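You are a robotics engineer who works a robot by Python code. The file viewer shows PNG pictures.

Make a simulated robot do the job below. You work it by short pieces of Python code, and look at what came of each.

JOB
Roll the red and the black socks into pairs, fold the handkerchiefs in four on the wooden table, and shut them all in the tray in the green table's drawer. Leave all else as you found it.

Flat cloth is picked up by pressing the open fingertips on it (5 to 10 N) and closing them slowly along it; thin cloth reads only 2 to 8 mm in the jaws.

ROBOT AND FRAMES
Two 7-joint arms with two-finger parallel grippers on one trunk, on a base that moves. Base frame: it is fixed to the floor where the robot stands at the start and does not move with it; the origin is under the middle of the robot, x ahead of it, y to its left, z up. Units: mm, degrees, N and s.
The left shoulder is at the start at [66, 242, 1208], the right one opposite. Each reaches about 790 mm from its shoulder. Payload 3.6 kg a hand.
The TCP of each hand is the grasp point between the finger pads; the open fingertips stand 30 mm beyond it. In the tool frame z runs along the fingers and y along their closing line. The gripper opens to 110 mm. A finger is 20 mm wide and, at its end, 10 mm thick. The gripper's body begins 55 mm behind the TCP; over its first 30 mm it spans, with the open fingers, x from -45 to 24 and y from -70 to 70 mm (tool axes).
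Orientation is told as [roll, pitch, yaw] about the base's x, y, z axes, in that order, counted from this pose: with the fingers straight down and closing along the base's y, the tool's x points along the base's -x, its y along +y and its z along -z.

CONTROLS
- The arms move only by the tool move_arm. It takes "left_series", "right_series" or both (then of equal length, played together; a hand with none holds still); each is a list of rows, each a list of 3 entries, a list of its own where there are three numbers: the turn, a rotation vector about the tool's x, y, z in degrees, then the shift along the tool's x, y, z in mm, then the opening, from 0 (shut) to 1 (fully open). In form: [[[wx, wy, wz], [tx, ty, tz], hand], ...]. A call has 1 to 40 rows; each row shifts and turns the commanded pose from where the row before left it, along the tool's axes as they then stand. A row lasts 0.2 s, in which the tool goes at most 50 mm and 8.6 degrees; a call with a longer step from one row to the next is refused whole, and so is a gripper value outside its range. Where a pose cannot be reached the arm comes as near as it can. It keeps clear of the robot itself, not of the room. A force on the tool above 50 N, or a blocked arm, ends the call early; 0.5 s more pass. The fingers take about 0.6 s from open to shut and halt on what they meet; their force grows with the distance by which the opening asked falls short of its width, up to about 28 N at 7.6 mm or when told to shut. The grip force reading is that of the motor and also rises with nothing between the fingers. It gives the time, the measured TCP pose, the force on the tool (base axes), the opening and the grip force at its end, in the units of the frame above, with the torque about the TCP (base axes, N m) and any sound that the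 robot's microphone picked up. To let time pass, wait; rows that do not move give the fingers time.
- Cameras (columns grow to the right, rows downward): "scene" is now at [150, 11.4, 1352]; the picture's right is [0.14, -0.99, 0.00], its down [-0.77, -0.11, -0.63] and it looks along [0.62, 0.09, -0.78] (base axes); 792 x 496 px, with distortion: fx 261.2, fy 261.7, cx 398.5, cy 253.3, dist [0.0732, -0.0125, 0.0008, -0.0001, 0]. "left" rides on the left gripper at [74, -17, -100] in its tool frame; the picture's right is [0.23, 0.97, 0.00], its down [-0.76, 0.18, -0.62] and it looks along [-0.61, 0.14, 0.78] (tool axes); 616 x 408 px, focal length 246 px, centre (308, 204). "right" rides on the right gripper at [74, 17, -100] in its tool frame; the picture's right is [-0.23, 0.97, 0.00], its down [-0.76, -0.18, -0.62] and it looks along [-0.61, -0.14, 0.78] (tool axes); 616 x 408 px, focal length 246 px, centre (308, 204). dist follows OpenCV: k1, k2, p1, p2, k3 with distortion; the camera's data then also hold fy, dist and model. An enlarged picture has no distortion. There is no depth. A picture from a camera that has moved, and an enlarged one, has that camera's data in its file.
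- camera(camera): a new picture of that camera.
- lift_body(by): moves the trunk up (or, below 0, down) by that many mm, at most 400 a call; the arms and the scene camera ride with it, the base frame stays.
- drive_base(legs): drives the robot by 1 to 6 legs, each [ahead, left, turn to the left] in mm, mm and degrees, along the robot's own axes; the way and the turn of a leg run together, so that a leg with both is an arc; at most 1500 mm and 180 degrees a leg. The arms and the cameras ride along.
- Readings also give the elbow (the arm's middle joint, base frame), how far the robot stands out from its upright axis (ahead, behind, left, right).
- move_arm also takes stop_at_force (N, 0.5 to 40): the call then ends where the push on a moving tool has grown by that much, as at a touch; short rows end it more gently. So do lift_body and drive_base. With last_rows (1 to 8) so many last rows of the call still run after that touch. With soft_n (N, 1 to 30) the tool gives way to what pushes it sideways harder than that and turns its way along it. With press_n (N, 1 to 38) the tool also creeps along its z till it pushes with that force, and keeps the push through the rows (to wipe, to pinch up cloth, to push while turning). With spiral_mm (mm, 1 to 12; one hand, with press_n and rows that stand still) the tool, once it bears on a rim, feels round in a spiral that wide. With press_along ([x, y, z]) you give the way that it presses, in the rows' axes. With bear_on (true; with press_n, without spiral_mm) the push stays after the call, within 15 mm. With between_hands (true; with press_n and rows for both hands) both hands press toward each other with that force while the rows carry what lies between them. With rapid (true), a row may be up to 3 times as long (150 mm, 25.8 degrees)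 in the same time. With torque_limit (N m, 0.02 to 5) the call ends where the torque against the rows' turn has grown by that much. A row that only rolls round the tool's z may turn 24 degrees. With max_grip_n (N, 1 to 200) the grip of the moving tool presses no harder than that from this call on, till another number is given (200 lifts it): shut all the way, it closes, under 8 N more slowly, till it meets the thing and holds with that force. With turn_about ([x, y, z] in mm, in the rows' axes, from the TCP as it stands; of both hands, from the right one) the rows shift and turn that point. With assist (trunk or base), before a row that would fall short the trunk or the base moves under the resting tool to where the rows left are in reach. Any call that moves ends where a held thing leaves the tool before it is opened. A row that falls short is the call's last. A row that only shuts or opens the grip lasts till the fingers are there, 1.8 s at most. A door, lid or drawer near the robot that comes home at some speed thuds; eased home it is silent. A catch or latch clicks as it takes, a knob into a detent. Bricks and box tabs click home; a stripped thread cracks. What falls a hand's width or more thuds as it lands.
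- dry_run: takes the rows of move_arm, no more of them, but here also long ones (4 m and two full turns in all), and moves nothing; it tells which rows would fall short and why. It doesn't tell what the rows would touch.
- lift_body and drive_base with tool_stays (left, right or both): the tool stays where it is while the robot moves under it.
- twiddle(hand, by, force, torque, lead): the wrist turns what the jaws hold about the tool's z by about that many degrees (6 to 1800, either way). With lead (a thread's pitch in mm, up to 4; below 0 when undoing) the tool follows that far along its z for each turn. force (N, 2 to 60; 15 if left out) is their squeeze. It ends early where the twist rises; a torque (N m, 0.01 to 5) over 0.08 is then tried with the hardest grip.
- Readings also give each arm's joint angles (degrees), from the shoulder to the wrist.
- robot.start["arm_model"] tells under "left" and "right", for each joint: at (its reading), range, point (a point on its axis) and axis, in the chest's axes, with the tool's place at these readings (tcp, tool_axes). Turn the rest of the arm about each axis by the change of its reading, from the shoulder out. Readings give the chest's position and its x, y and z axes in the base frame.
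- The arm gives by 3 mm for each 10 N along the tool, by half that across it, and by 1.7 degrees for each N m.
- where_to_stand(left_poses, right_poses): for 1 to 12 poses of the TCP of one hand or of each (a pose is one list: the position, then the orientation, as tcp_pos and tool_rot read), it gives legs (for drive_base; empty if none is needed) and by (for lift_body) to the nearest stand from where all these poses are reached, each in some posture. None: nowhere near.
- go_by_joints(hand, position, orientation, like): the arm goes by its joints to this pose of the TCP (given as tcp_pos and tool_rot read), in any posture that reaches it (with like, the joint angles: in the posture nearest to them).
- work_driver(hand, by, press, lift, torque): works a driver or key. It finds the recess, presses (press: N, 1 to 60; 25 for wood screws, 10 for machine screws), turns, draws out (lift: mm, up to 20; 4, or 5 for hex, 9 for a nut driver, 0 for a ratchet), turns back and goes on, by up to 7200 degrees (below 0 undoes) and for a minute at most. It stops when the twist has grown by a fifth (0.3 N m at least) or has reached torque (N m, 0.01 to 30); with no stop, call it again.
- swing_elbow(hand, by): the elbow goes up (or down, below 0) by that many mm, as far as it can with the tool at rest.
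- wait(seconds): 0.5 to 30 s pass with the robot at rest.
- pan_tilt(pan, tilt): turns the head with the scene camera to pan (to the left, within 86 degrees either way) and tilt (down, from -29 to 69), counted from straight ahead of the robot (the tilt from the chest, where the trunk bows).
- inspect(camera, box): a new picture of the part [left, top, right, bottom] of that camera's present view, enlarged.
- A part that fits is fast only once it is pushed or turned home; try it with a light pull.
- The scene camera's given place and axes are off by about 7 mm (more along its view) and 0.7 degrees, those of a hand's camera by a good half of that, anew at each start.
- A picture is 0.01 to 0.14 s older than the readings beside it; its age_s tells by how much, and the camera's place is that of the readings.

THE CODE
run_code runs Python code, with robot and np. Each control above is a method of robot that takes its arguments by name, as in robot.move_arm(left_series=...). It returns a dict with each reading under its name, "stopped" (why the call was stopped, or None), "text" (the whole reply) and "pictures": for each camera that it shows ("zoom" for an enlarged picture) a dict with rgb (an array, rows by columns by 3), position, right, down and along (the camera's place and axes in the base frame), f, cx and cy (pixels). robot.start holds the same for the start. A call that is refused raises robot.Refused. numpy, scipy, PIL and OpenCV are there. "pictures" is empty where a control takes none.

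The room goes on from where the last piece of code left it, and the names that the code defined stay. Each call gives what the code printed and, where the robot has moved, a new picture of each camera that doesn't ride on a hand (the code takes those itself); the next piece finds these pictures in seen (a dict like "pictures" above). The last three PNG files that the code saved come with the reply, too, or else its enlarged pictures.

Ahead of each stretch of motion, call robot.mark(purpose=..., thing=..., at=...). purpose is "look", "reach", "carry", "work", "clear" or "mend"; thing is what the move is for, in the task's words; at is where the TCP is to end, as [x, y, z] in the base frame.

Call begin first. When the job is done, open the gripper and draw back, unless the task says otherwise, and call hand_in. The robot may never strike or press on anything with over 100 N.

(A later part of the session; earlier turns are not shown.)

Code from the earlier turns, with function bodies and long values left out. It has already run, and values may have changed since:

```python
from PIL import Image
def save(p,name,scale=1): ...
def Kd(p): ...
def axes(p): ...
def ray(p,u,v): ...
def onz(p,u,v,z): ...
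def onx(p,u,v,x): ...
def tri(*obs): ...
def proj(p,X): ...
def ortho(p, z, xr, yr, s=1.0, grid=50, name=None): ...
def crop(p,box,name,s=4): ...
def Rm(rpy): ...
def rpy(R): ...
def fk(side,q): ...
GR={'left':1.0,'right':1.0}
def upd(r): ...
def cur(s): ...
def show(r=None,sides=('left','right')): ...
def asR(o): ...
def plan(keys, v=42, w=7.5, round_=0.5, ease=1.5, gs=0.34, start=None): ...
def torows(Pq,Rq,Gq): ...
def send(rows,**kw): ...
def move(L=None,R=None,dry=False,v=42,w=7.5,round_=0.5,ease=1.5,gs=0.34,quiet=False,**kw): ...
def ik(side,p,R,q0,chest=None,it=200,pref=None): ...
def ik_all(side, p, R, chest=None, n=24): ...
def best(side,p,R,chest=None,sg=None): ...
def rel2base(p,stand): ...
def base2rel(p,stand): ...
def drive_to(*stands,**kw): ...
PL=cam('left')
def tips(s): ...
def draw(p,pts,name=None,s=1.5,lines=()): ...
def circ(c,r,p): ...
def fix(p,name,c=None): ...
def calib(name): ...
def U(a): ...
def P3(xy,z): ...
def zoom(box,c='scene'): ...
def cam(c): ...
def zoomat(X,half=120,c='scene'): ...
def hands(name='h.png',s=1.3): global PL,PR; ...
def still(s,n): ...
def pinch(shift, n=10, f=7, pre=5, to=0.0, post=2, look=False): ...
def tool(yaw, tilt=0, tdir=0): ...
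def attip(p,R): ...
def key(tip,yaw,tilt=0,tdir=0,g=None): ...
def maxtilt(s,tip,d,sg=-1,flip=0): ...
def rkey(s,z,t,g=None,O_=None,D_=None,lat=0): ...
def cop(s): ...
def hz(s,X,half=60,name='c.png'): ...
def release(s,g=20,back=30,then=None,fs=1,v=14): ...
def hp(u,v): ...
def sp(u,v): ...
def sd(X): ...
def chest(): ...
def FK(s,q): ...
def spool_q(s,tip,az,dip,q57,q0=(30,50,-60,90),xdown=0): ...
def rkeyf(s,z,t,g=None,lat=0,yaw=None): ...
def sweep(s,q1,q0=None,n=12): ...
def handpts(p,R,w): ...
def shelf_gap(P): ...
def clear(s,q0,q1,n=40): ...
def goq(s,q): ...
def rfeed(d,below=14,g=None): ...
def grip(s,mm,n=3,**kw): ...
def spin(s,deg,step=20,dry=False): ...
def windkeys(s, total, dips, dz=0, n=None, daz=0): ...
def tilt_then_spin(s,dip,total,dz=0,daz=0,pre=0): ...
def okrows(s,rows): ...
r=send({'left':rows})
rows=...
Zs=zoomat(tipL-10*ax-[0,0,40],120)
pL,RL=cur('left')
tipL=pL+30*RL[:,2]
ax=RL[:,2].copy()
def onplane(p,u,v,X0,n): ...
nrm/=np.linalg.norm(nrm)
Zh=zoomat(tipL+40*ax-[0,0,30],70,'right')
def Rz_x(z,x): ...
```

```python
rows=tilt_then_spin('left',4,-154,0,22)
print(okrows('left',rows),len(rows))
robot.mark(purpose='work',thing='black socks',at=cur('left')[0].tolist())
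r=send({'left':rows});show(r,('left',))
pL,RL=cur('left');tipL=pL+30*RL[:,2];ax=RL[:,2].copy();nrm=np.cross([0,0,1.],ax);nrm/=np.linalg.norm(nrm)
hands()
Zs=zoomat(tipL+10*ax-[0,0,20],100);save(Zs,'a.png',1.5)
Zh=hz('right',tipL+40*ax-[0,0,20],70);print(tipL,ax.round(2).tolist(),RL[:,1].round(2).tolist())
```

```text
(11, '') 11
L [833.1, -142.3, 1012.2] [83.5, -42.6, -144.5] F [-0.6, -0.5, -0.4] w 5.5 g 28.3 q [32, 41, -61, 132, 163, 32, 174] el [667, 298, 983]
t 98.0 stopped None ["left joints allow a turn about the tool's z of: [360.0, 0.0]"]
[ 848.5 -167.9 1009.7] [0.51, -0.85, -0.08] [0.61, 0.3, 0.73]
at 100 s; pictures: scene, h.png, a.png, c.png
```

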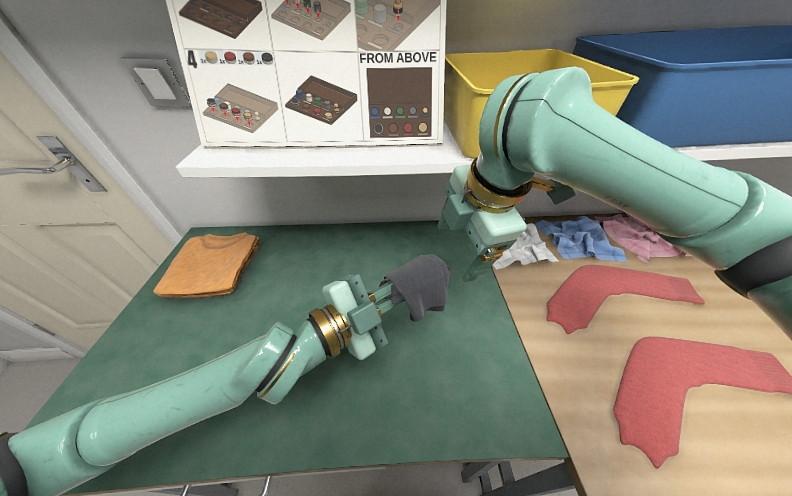

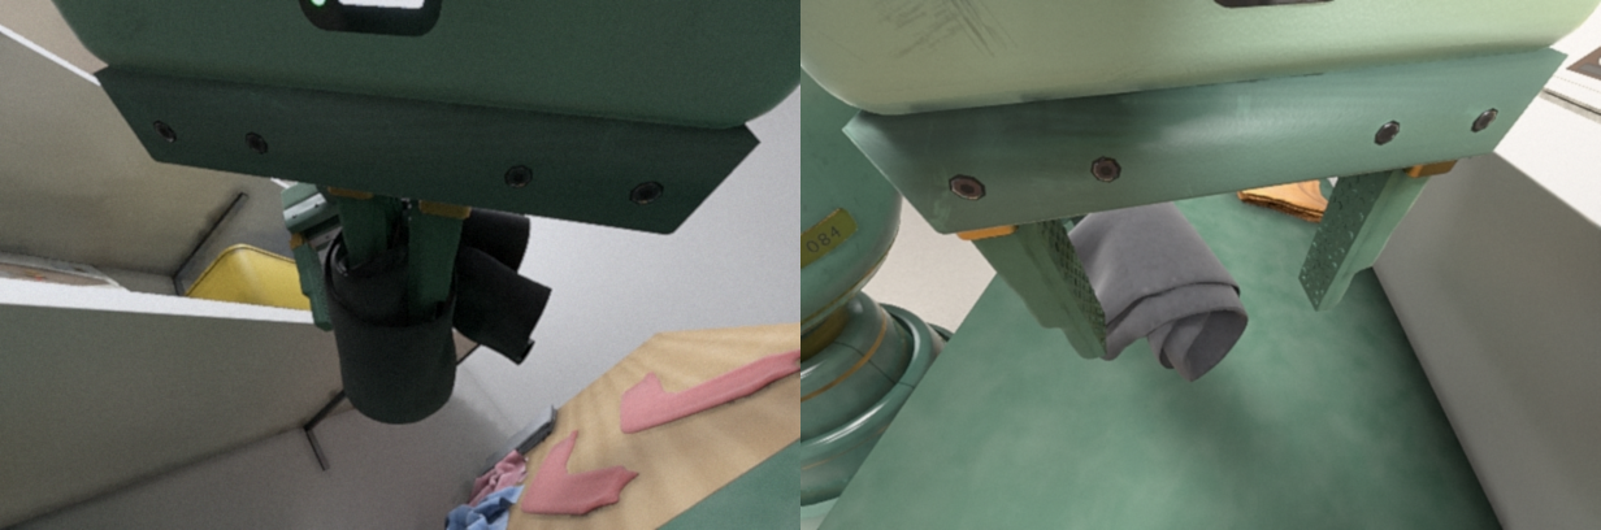

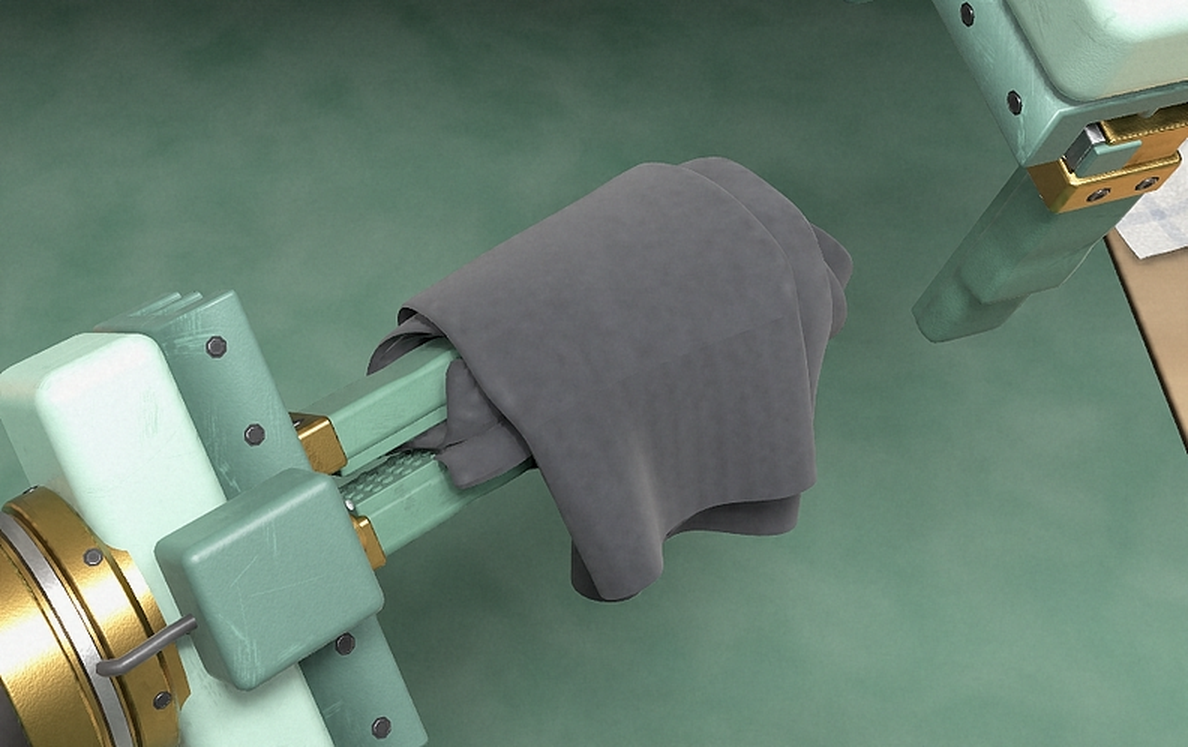

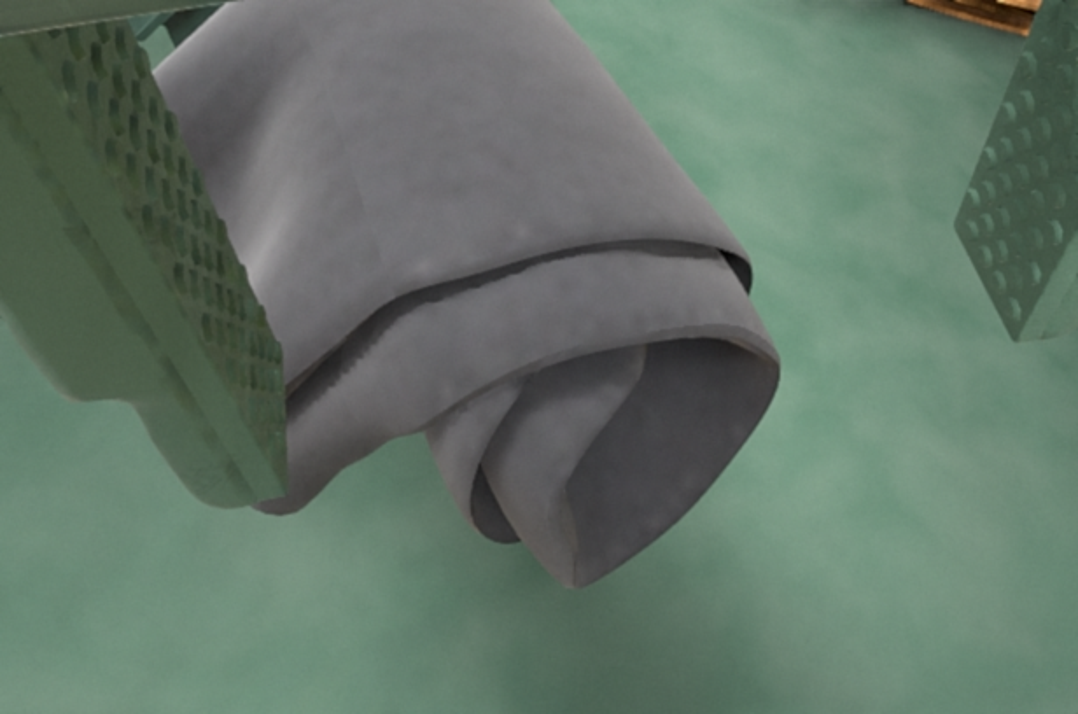

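```python
H,W=Zh['rgb'].shape[:2]
def axn(X): return 'ax %.0f n %.0f dz %.0f'%((X-tipL)@ax,(X-tipL)@nrm,(X-tipL)@np.cross(ax,nrm))
for nme,a,b in (('heel B',(852,268),(575,587)),('B top',(718,158),(778,360)),('A top',(655,163),(750,270)),('B cuff',(797,530),(275,513))):
    X,e=tri((Zs,a[0]/1.5,a[1]/1.5),hp(*b));print(nme,axn(X),e)
def lp(u,v): return (PL,615-u/1.3,407-v/1.3)
for nme,a,b in (('B cuff far',(797,530),(530,360)),('A cuff far',(815,485),(535,342)),('cuff near',(605,600),(528,215))):
    X,e=tri((Zs,a[0]/1.5,a[1]/1.5),lp(*b));print(nme,axn(X),e)
dd=np.degrees(np.arctan2(nrm[1],nrm[0]));print(dd)
for t in (-15,-30,-40):
  for a in (16,100):
    R_=tool(dd+90,t,dd+180);b=best('right',attip(tipL+a*ax+18*R_[:,2],R_),R_,sg=-1);print(t,a,b and (b[0].round(),round(b[1]),b[2]))
for tip,d in (([780,-260,815],60),([780,-300,815],70),([800,-320,815],82),([760,-300,815],40)):
    print(tip,d,maxtilt('right',tip,d,flip=180))
```

```text
heel B ax 86 n -21 dz -7 [1.2, 1.2]
B top ax 72 n 23 dz 11 [0.8, 0.8]
A top ax 55 n 30 dz 12 [0.2, 0.2]
B cuff ax 40 n -52 dz -50 [2.3, 2.3]
B cuff far ax 40 n -53 dz -48 [2.4, 2.4]
A cuff far ax 42 n -58 dz -38 [5.4, 5.4]
cuff near ax -36 n -56 dz -11 [0.8, 0.8]
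31.090062639478486
-15 16 (array([  78.,   21.,  -70.,  113.,  109., -122.,   -3.]), 31, array([ 732.2, -473.1, 1117.3]))
-15 100 (array([  80.,   31.,  -71.,  108.,  107., -111.,  -21.]), 36, array([ 709.2, -522.1, 1133.3]))
-30 16 (array([  75.,   28.,  -71.,  125.,   88., -107.,   -7.]), 19, array([ 709.9, -505.6, 1104.6]))
-30 100 (array([ 76.,  39., -71., 119.,  88., -93., -26.]), 25, array([ 678.3, -555.8, 1123.4]))
-40 16 (array([  66.,   31.,  -68.,  130.,   73., -101.,  -11.]), 14, array([ 685.6, -516.4, 1070.9]))
-40 100 (array([ 72.,  44., -72., 124.,  74., -81., -28.]), 20, array([ 655.3, -573.6, 1113.3]))
[780, -260, 815] 60 -45:21 -30:19 0:29 20:37 30:34 40:27 50:-
[780, -300, 815] 70 -45:28 -30:24 0:27 20:38 30:38 40:31 50:23
[800, -320, 815] 82 -45:35 -30:33 0:31 20:36 30:35 40:30 50:24
[760, -300, 815] 40 -45:12 -30:11 0:23 20:39 30:37 40:26 50:13
at 100 s; pictures: none, as the robot has not moved
```

```python
up=np.cross(ax,nrm)
def rk(a,n,dz,t,g):
    z=-up*np.cos(np.radians(t))+nrm*np.sin(np.radians(t));R_=Rz_x(z,ax)
    return (attip(tipL+a*ax+n*nrm+dz*up,R_),R_,g)
K=[rk(108,-4,25,14,40),rk(106,0,-26,12,20),rk(68,0,-27,12,20)]
for k in K:
    print(shelf_gap(handpts(k[0],k[1],k[2])).min().round(),(shelf_gap(k[0]-190*k[1][:,2])-55).round())
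robot.mark(purpose='work',thing='black socks',at=K[-1][0].tolist())
move(R=K,v=[25,25,12])
Zs=zoomat(tipL+10*ax-[0,0,20],100);save(Zs,'a.png',1.5);hands()
```

```text
9.0 51.0
26.0 46.0
41.0 68.0
R [878.6, -229.4, 1005.9] [-11.9, -4.6, 121.3] F [-0.1, -0.1, -0.2] w 20.0 g 0.1 q [68, 24, -58, 108, 112, -128, -12] el [709, -488, 1079]
t 101.9 stopped None ["right joints allow a turn about the tool's z of: [200.0, -170.0]"]
at 102 s; pictures: scene, a.png, h.png
```

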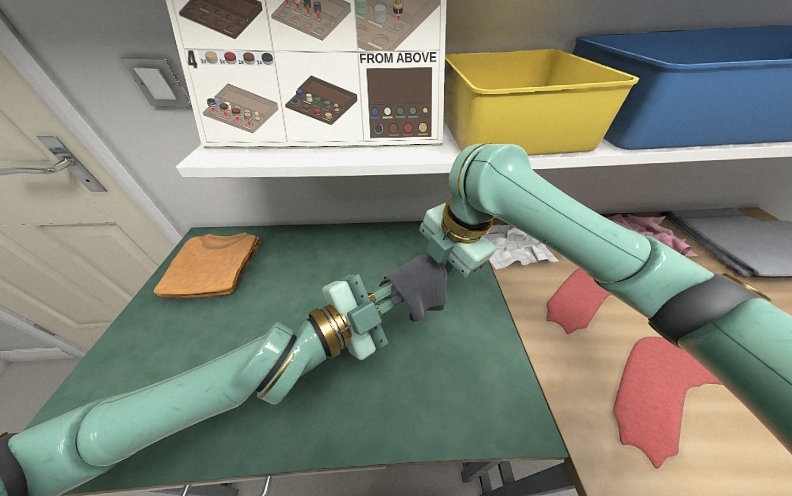

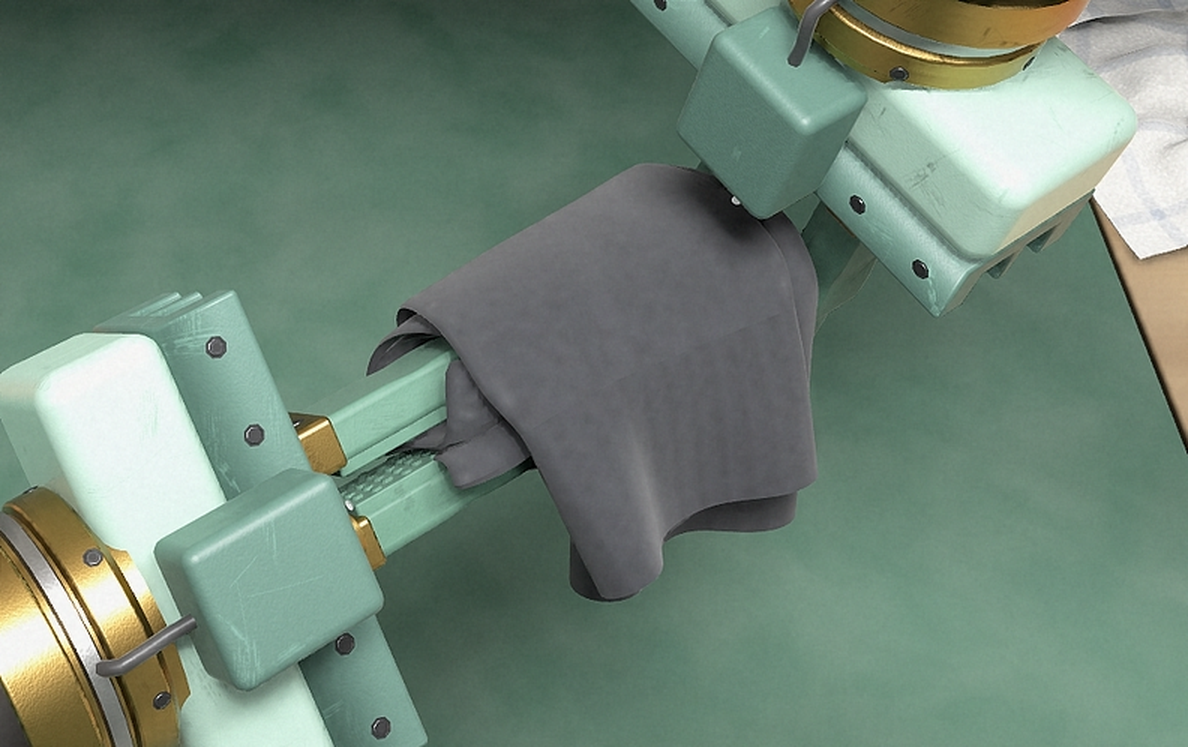

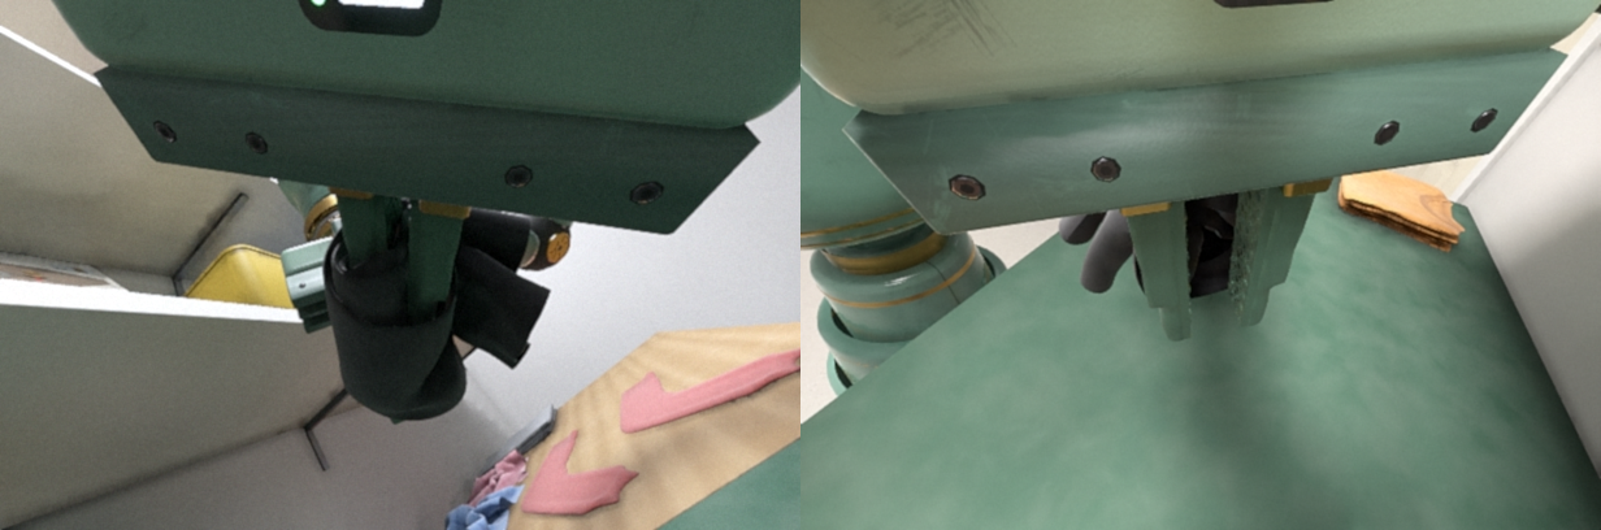

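```python
K=[rk(72,-13,-30,10,110),rk(17,-13,-32,8,110)]
robot.mark(purpose='reach',thing='black sock roll',at=rk(17,3,-30,8,0)[0].tolist())
move(R=K,v=[12,20],gs=0.22,round_=0.3)
hands('b.png')
move(R=[rk(17,0,-30,8,50),rk(17,3,-30,8,0)],gs=0.16,max_grip_n=10)
Zs=zoomat(tipL+10*ax-[0,0,20],100);save(Zs,'a.png',1.5);hands()
```

```text
R [841.8, -191.2, 1006.0] [-7.9, -4.6, 120.8] F [-0.1, 0.1, -0.1] w 109.5 g 0.2 q [73, 20, -65, 111, 117, -130, 0] el [725, -469, 1093]
t 104.2 stopped None ["right joints allow a turn about the tool's z of: [190.0, -190.0]"]
R [856.5, -183.4, 1008.3] [-8.0, -4.8, 121.4] F [-2.0, -2.9, -0.4] w 41.2 g 8.7 q [72, 18, -63, 107, 117, -131, -2] el [730, -456, 1091]
t 110.7 stopped None ["right joints allow a turn about the tool's z of: [190.0, -180.0]"]
at 111 s; pictures: scene, b.png, a.png, h.png
```

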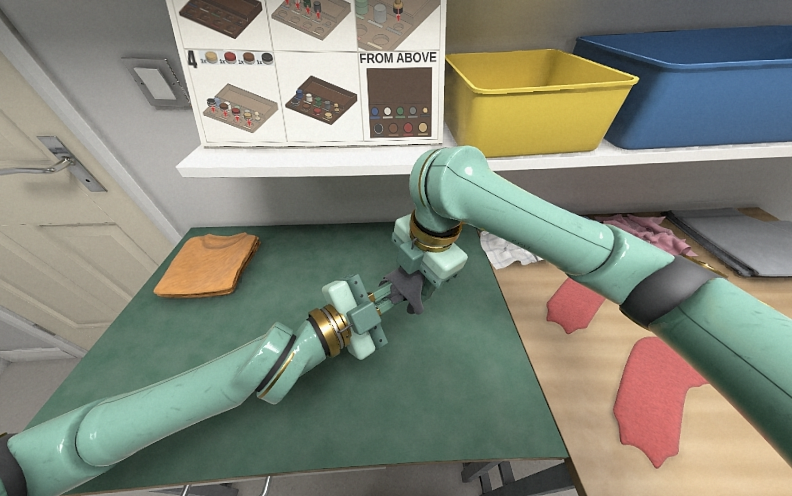

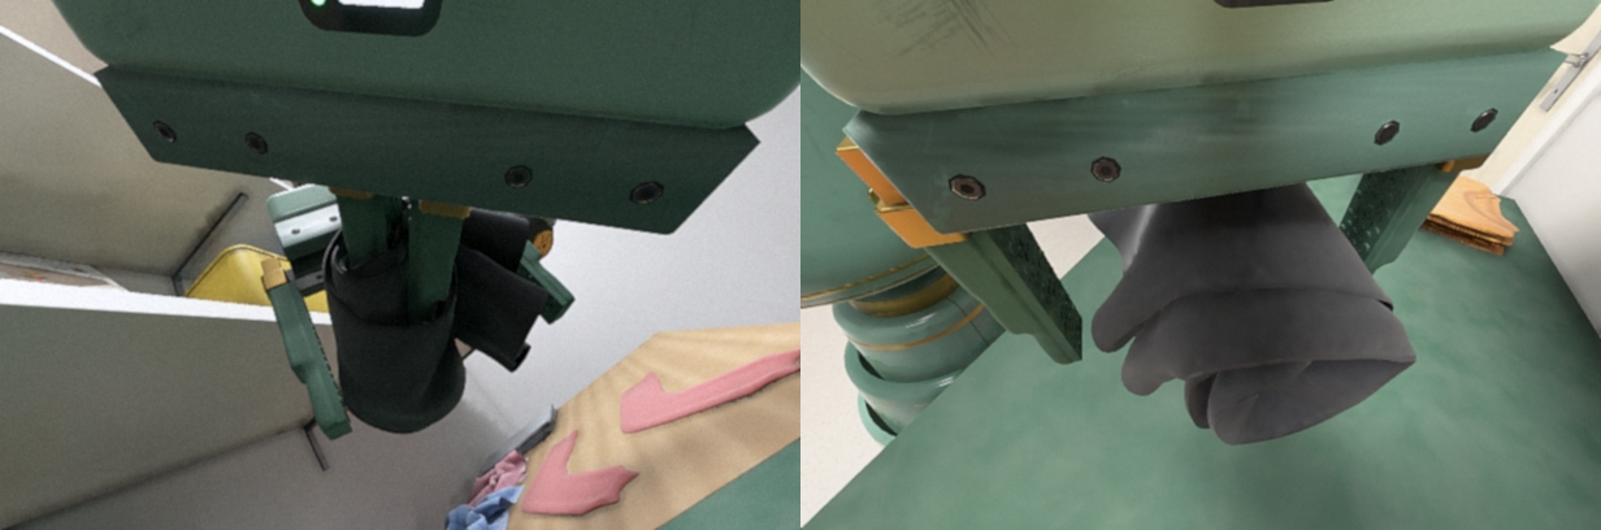

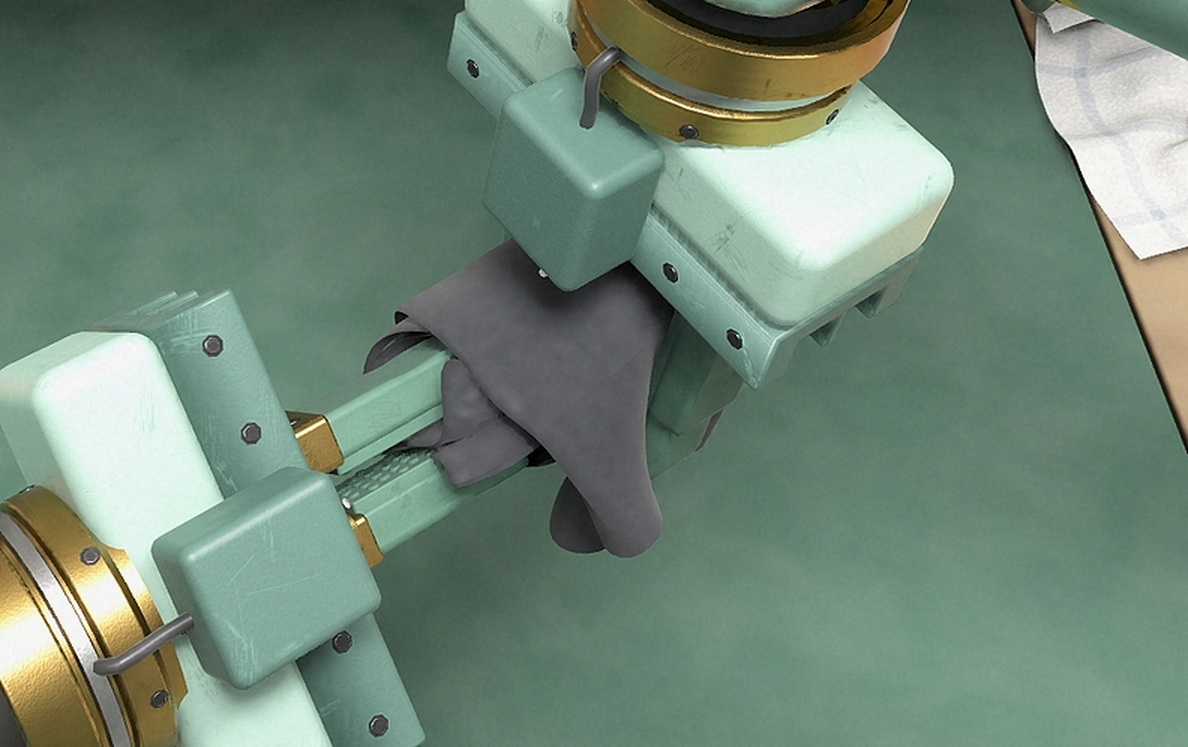

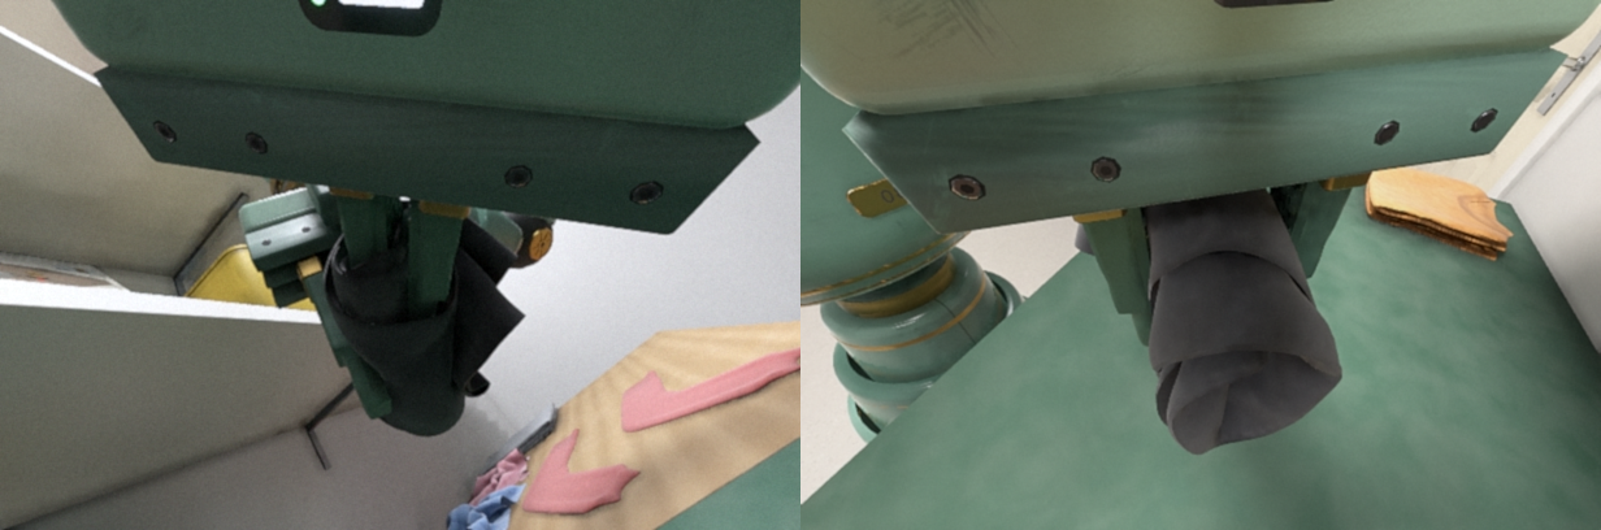

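```python
pL,RL=cur('left');pR,RR=cur('right')
L=[(pL-22*ax,RL,13),(pL-45*ax,RL,13)];R=[(pR+14*ax-[0,0,0],RR,0),(pR+30*ax,RR,0)]
move(L,R,dry=True,v=8)
robot.mark(purpose='clear',thing='black sock roll',at=L[-1][0].tolist())
grip('left',13)
move(L,R,v=8)
Zs=zoomat(tipL+10*ax-[0,0,20],110);save(Zs,'a.png',1.5);hands()
```

```text
8 rows: left hand would fall short: row 6 (row 6: joint 5, 7 at its end (1 is at the shoulder); short by 7.0 mm and 1.0 degrees; another posture of the arm reaches the last pose; with assist the robot looks for a place from which the rows are in reach)
L [833.6, -140.7, 1011.8] [83.6, -42.4, -144.6] F [-4.1, 1.2, 1.0] w 11.5 g 0.0 q [32, 41, -60, 132, 163, 32, 174] el [666, 299, 984]
t 113.0 stopped None ["left joints allow a turn about the tool's z of: [360.0, 0.0]"]
L [811.6, -107.1, 1016.2] [83.4, -43.0, -143.9] F [-0.4, -0.8, -0.6] w 13.5 g 0.1 q [24, 47, -55, 139, 163, 30, 174] el [635, 330, 992]
R [871.6, -207.8, 1005.0] [-7.9, -4.9, 121.5] F [-0.4, 0.1, -0.1] w 21.5 g 5.7 q [72, 20, -61, 105, 117, -131, -8] el [723, -470, 1089]
t 115.0 stopped None ['left hand out of reach, approached as far as the arm can: row 8 (row 8: joint 5, 7 at its end (1 is at the shoulder); short by 4.0 mm and 1.0 degrees)', "left joints allow a turn about the tool's z of: [360.0, 0.0]", "right joints allow a turn about the tool's z of: [240.0, -180.0]"]
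at 116 s; pictures: scene, a.png, h.png
```

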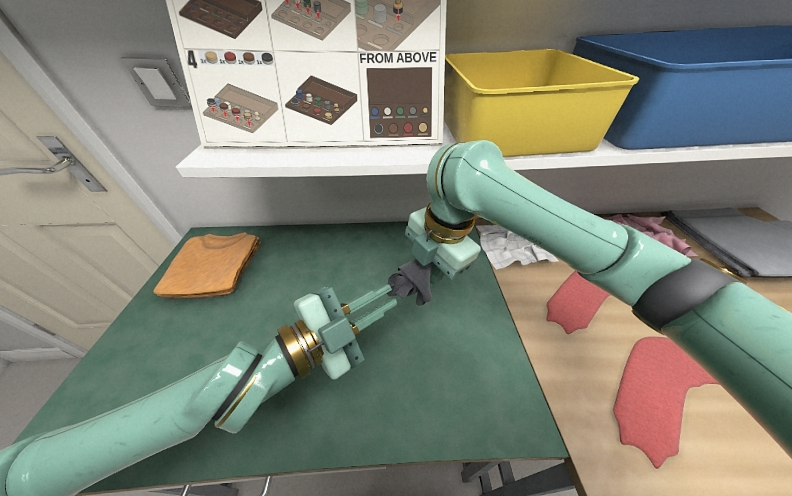

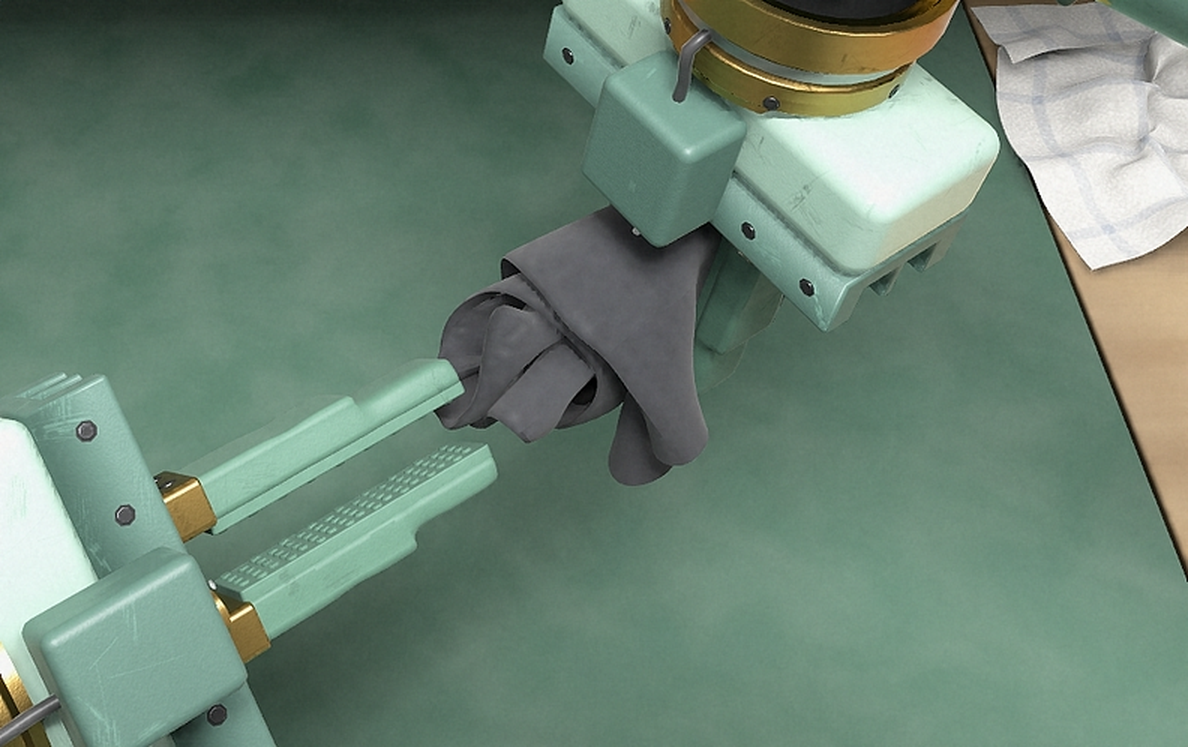

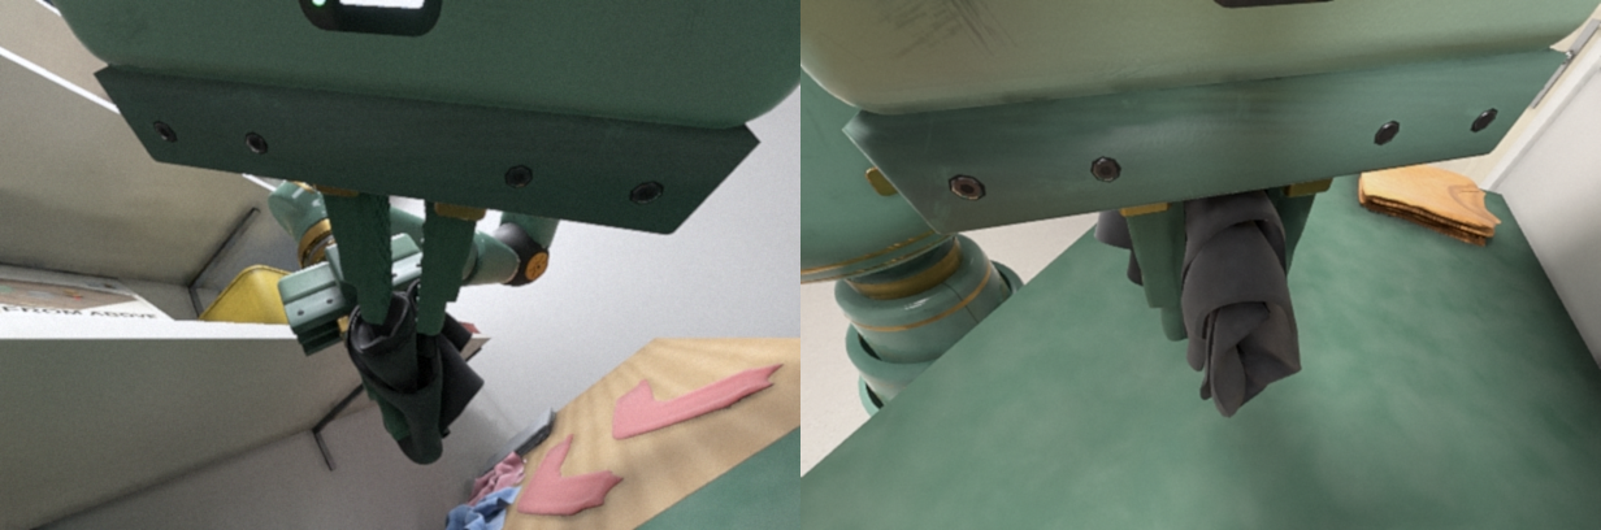

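```python
def rollkey(xy,z,d,t,g=None,flip=90):
    R_=tool(d+flip,t,d+180);return (attip(P3(xy,z),R_),R_,g)
pR,RR=cur('right')
K=[(pR+14*ax-[0,0,25],RR,None),rollkey((850,-250),900,42,-25),rollkey((815,-240),845,50,-36),rollkey((808,-248),819,50,-38)]
move(R=K,dry=True,v=[25,35,30,14])
robot.mark(purpose='carry',thing='black sock roll',at=K[-1][0].tolist())
move(R=K,v=[25,35,30,14])
Zs=zoomat([808,-248,825],110);save(Zs,'a.png',1.5);hands()
```

```text
10 rows: every row is in reach
R [795.9, -261.8, 842.7] [-37.9, -0.2, 139.9] F [-0.3, 0.3, 0.1] w 19.8 g 8.6 q [15, 37, -37, 123, 62, -77, -78] el [494, -527, 953]
t 118.3 stopped None ["right joints allow a turn about the tool's z of: [200.0, -180.0]"]
at 119 s; pictures: scene, a.png, h.png
```

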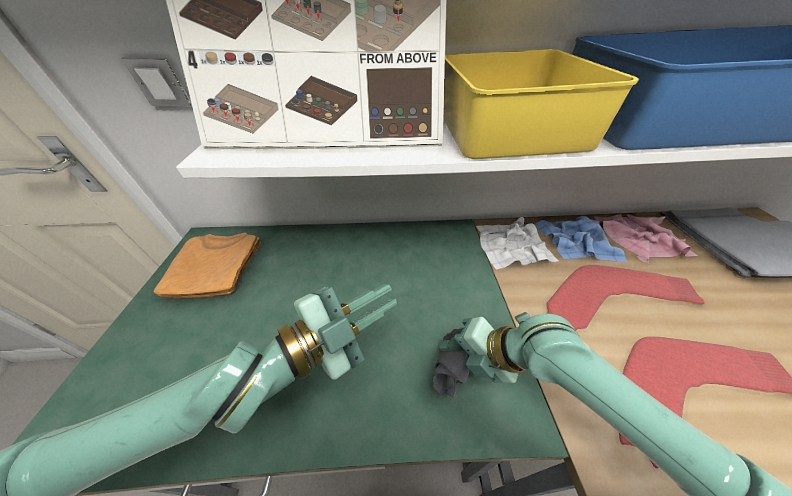

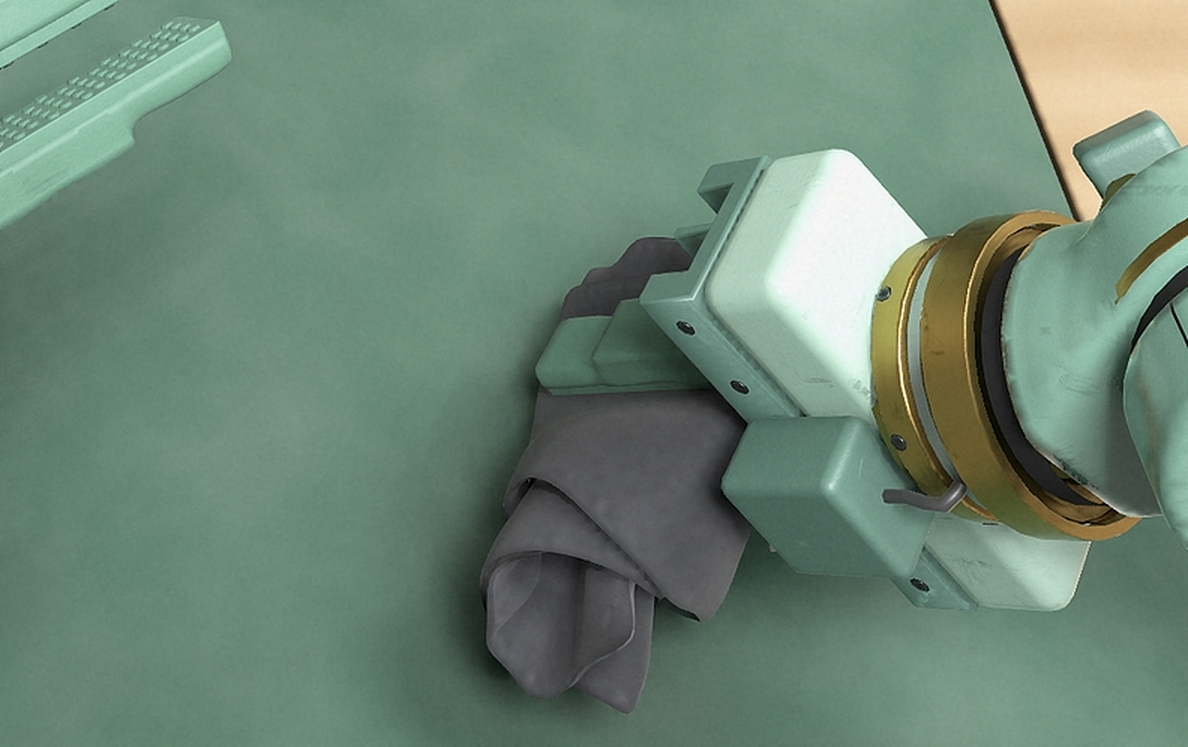

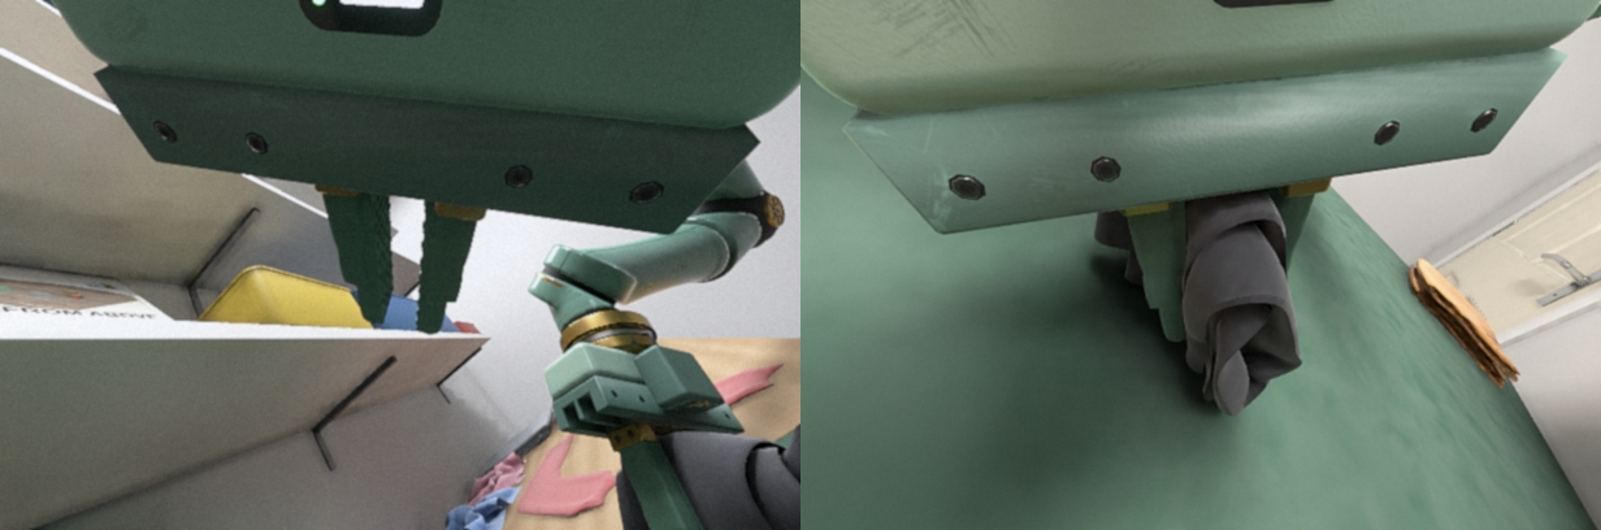

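```python
c=np.array([808,-248,0.]);d=U(50)
def lowz(g,t): return 803.5+(g/2+10)*np.sin(np.radians(abs(t)))
K=[rollkey(c-2*d,lowz(26,38),50,-38,26),rollkey(c-20*d,lowz(70,34),50,-34,70),rollkey(c-28*d,lowz(90,25)+10,50,-25,90),rollkey(c-25*d,900,45,-5,90)]
GR['right']=18/110
robot.mark(purpose='clear',thing='black sock roll',at=K[-1][0].tolist())
move(R=K,v=[6,10,14,30],gs=0.12,max_grip_n=200)
Zs=zoomat([800,-255,820],110);save(Zs,'a.png',1.5);Zh=hz('right',[795,-255,820],80)
```

```text
R [789.4, -269.3, 930.8] [-5.1, 0.2, 134.9] F [0.1, 0.2, -0.1] w 90.0 g 0.0 q [54, 33, -60, 124, 109, -135, -18] el [649, -525, 1032]
t 121.0 stopped None ["right joints allow a turn about the tool's z of: [200.0, -160.0]"]
at 121 s; pictures: scene, a.png, c.png
```

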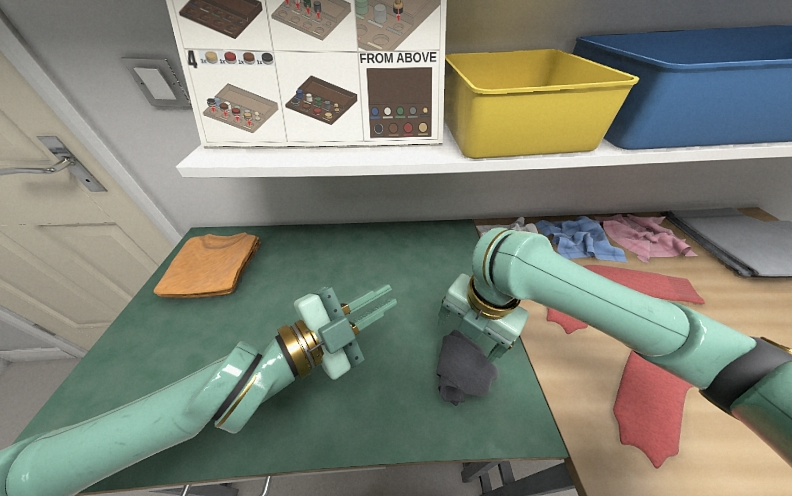

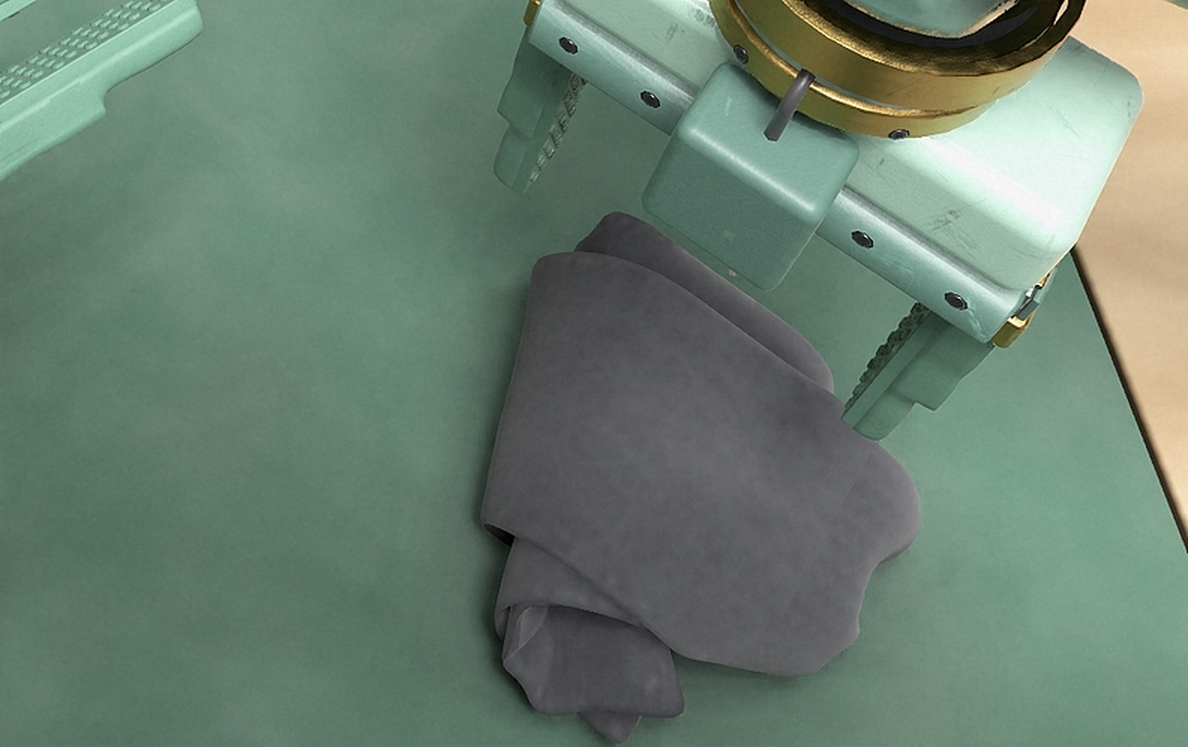

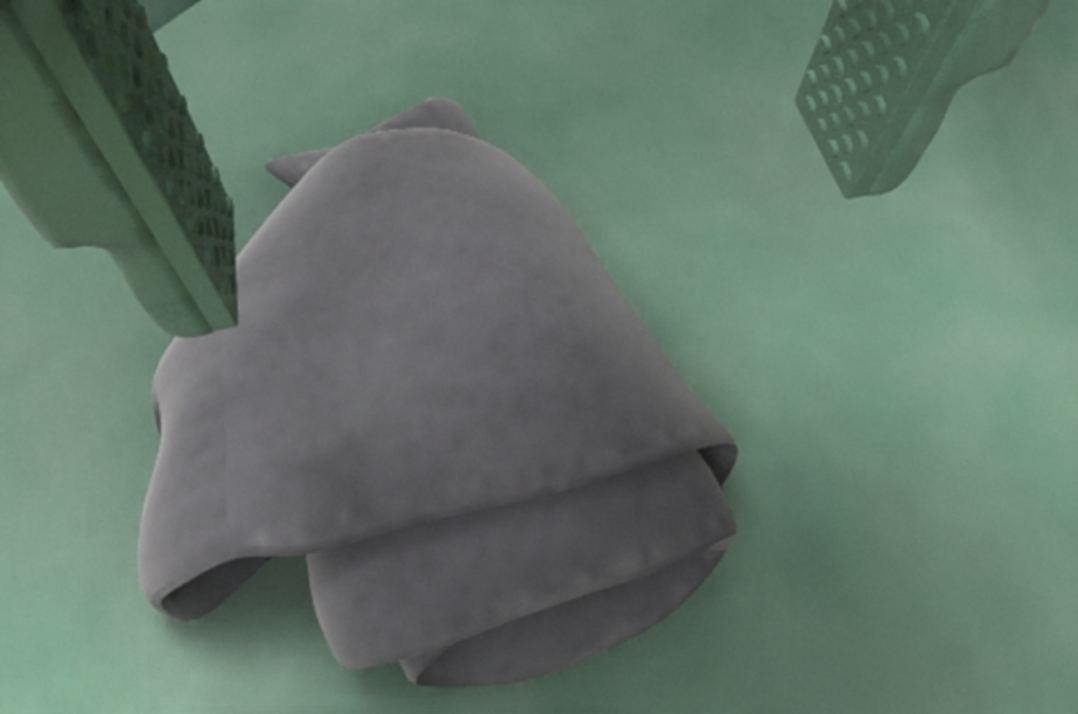

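```python
ortho(Zs,818,(680,900),(-370,-150),3.5,20,'a.png')
H,W=Zh['rgb'].shape[:2]
for nme,a,b in (('B far front',(610,214),(733,545)),('A far front',(535,262),(735,450)),('A cuff far',(918,510),(160,605)),('core near',(625,742),(440,98)),('core2',(682,715),(267,168)),('B far rear',(832,385),(345,665))):
    X,e=tri((Zs,a[0]/1.5,a[1]/1.5),hp(*b));print(nme,X,e)
save(zoomat([790,-250,820],70),'b.png',1.3)
PLc=cam('left');Image.fromarray(PLc['rgb'][::-1,::-1]).resize((1232,816)).save('c.png')
```

```text
B far front [ 846.5 -269.9  829.5] [0.3, 0.3]
A far front [ 841.3 -246.9  814.9] [0.3, 0.3]
A cuff far [ 757.4 -336.2  808.6] [1.4, 1.4]
core near [ 722.3 -223.8  824.2] [19.9, 19.9]
core2 [ 712.3 -252.2  819. ] [1.0, 1.0]
B far rear [ 794.2 -324.4  811.2] [1.0, 1.0]
at 121 s; pictures: a.png, b.png, c.png
```

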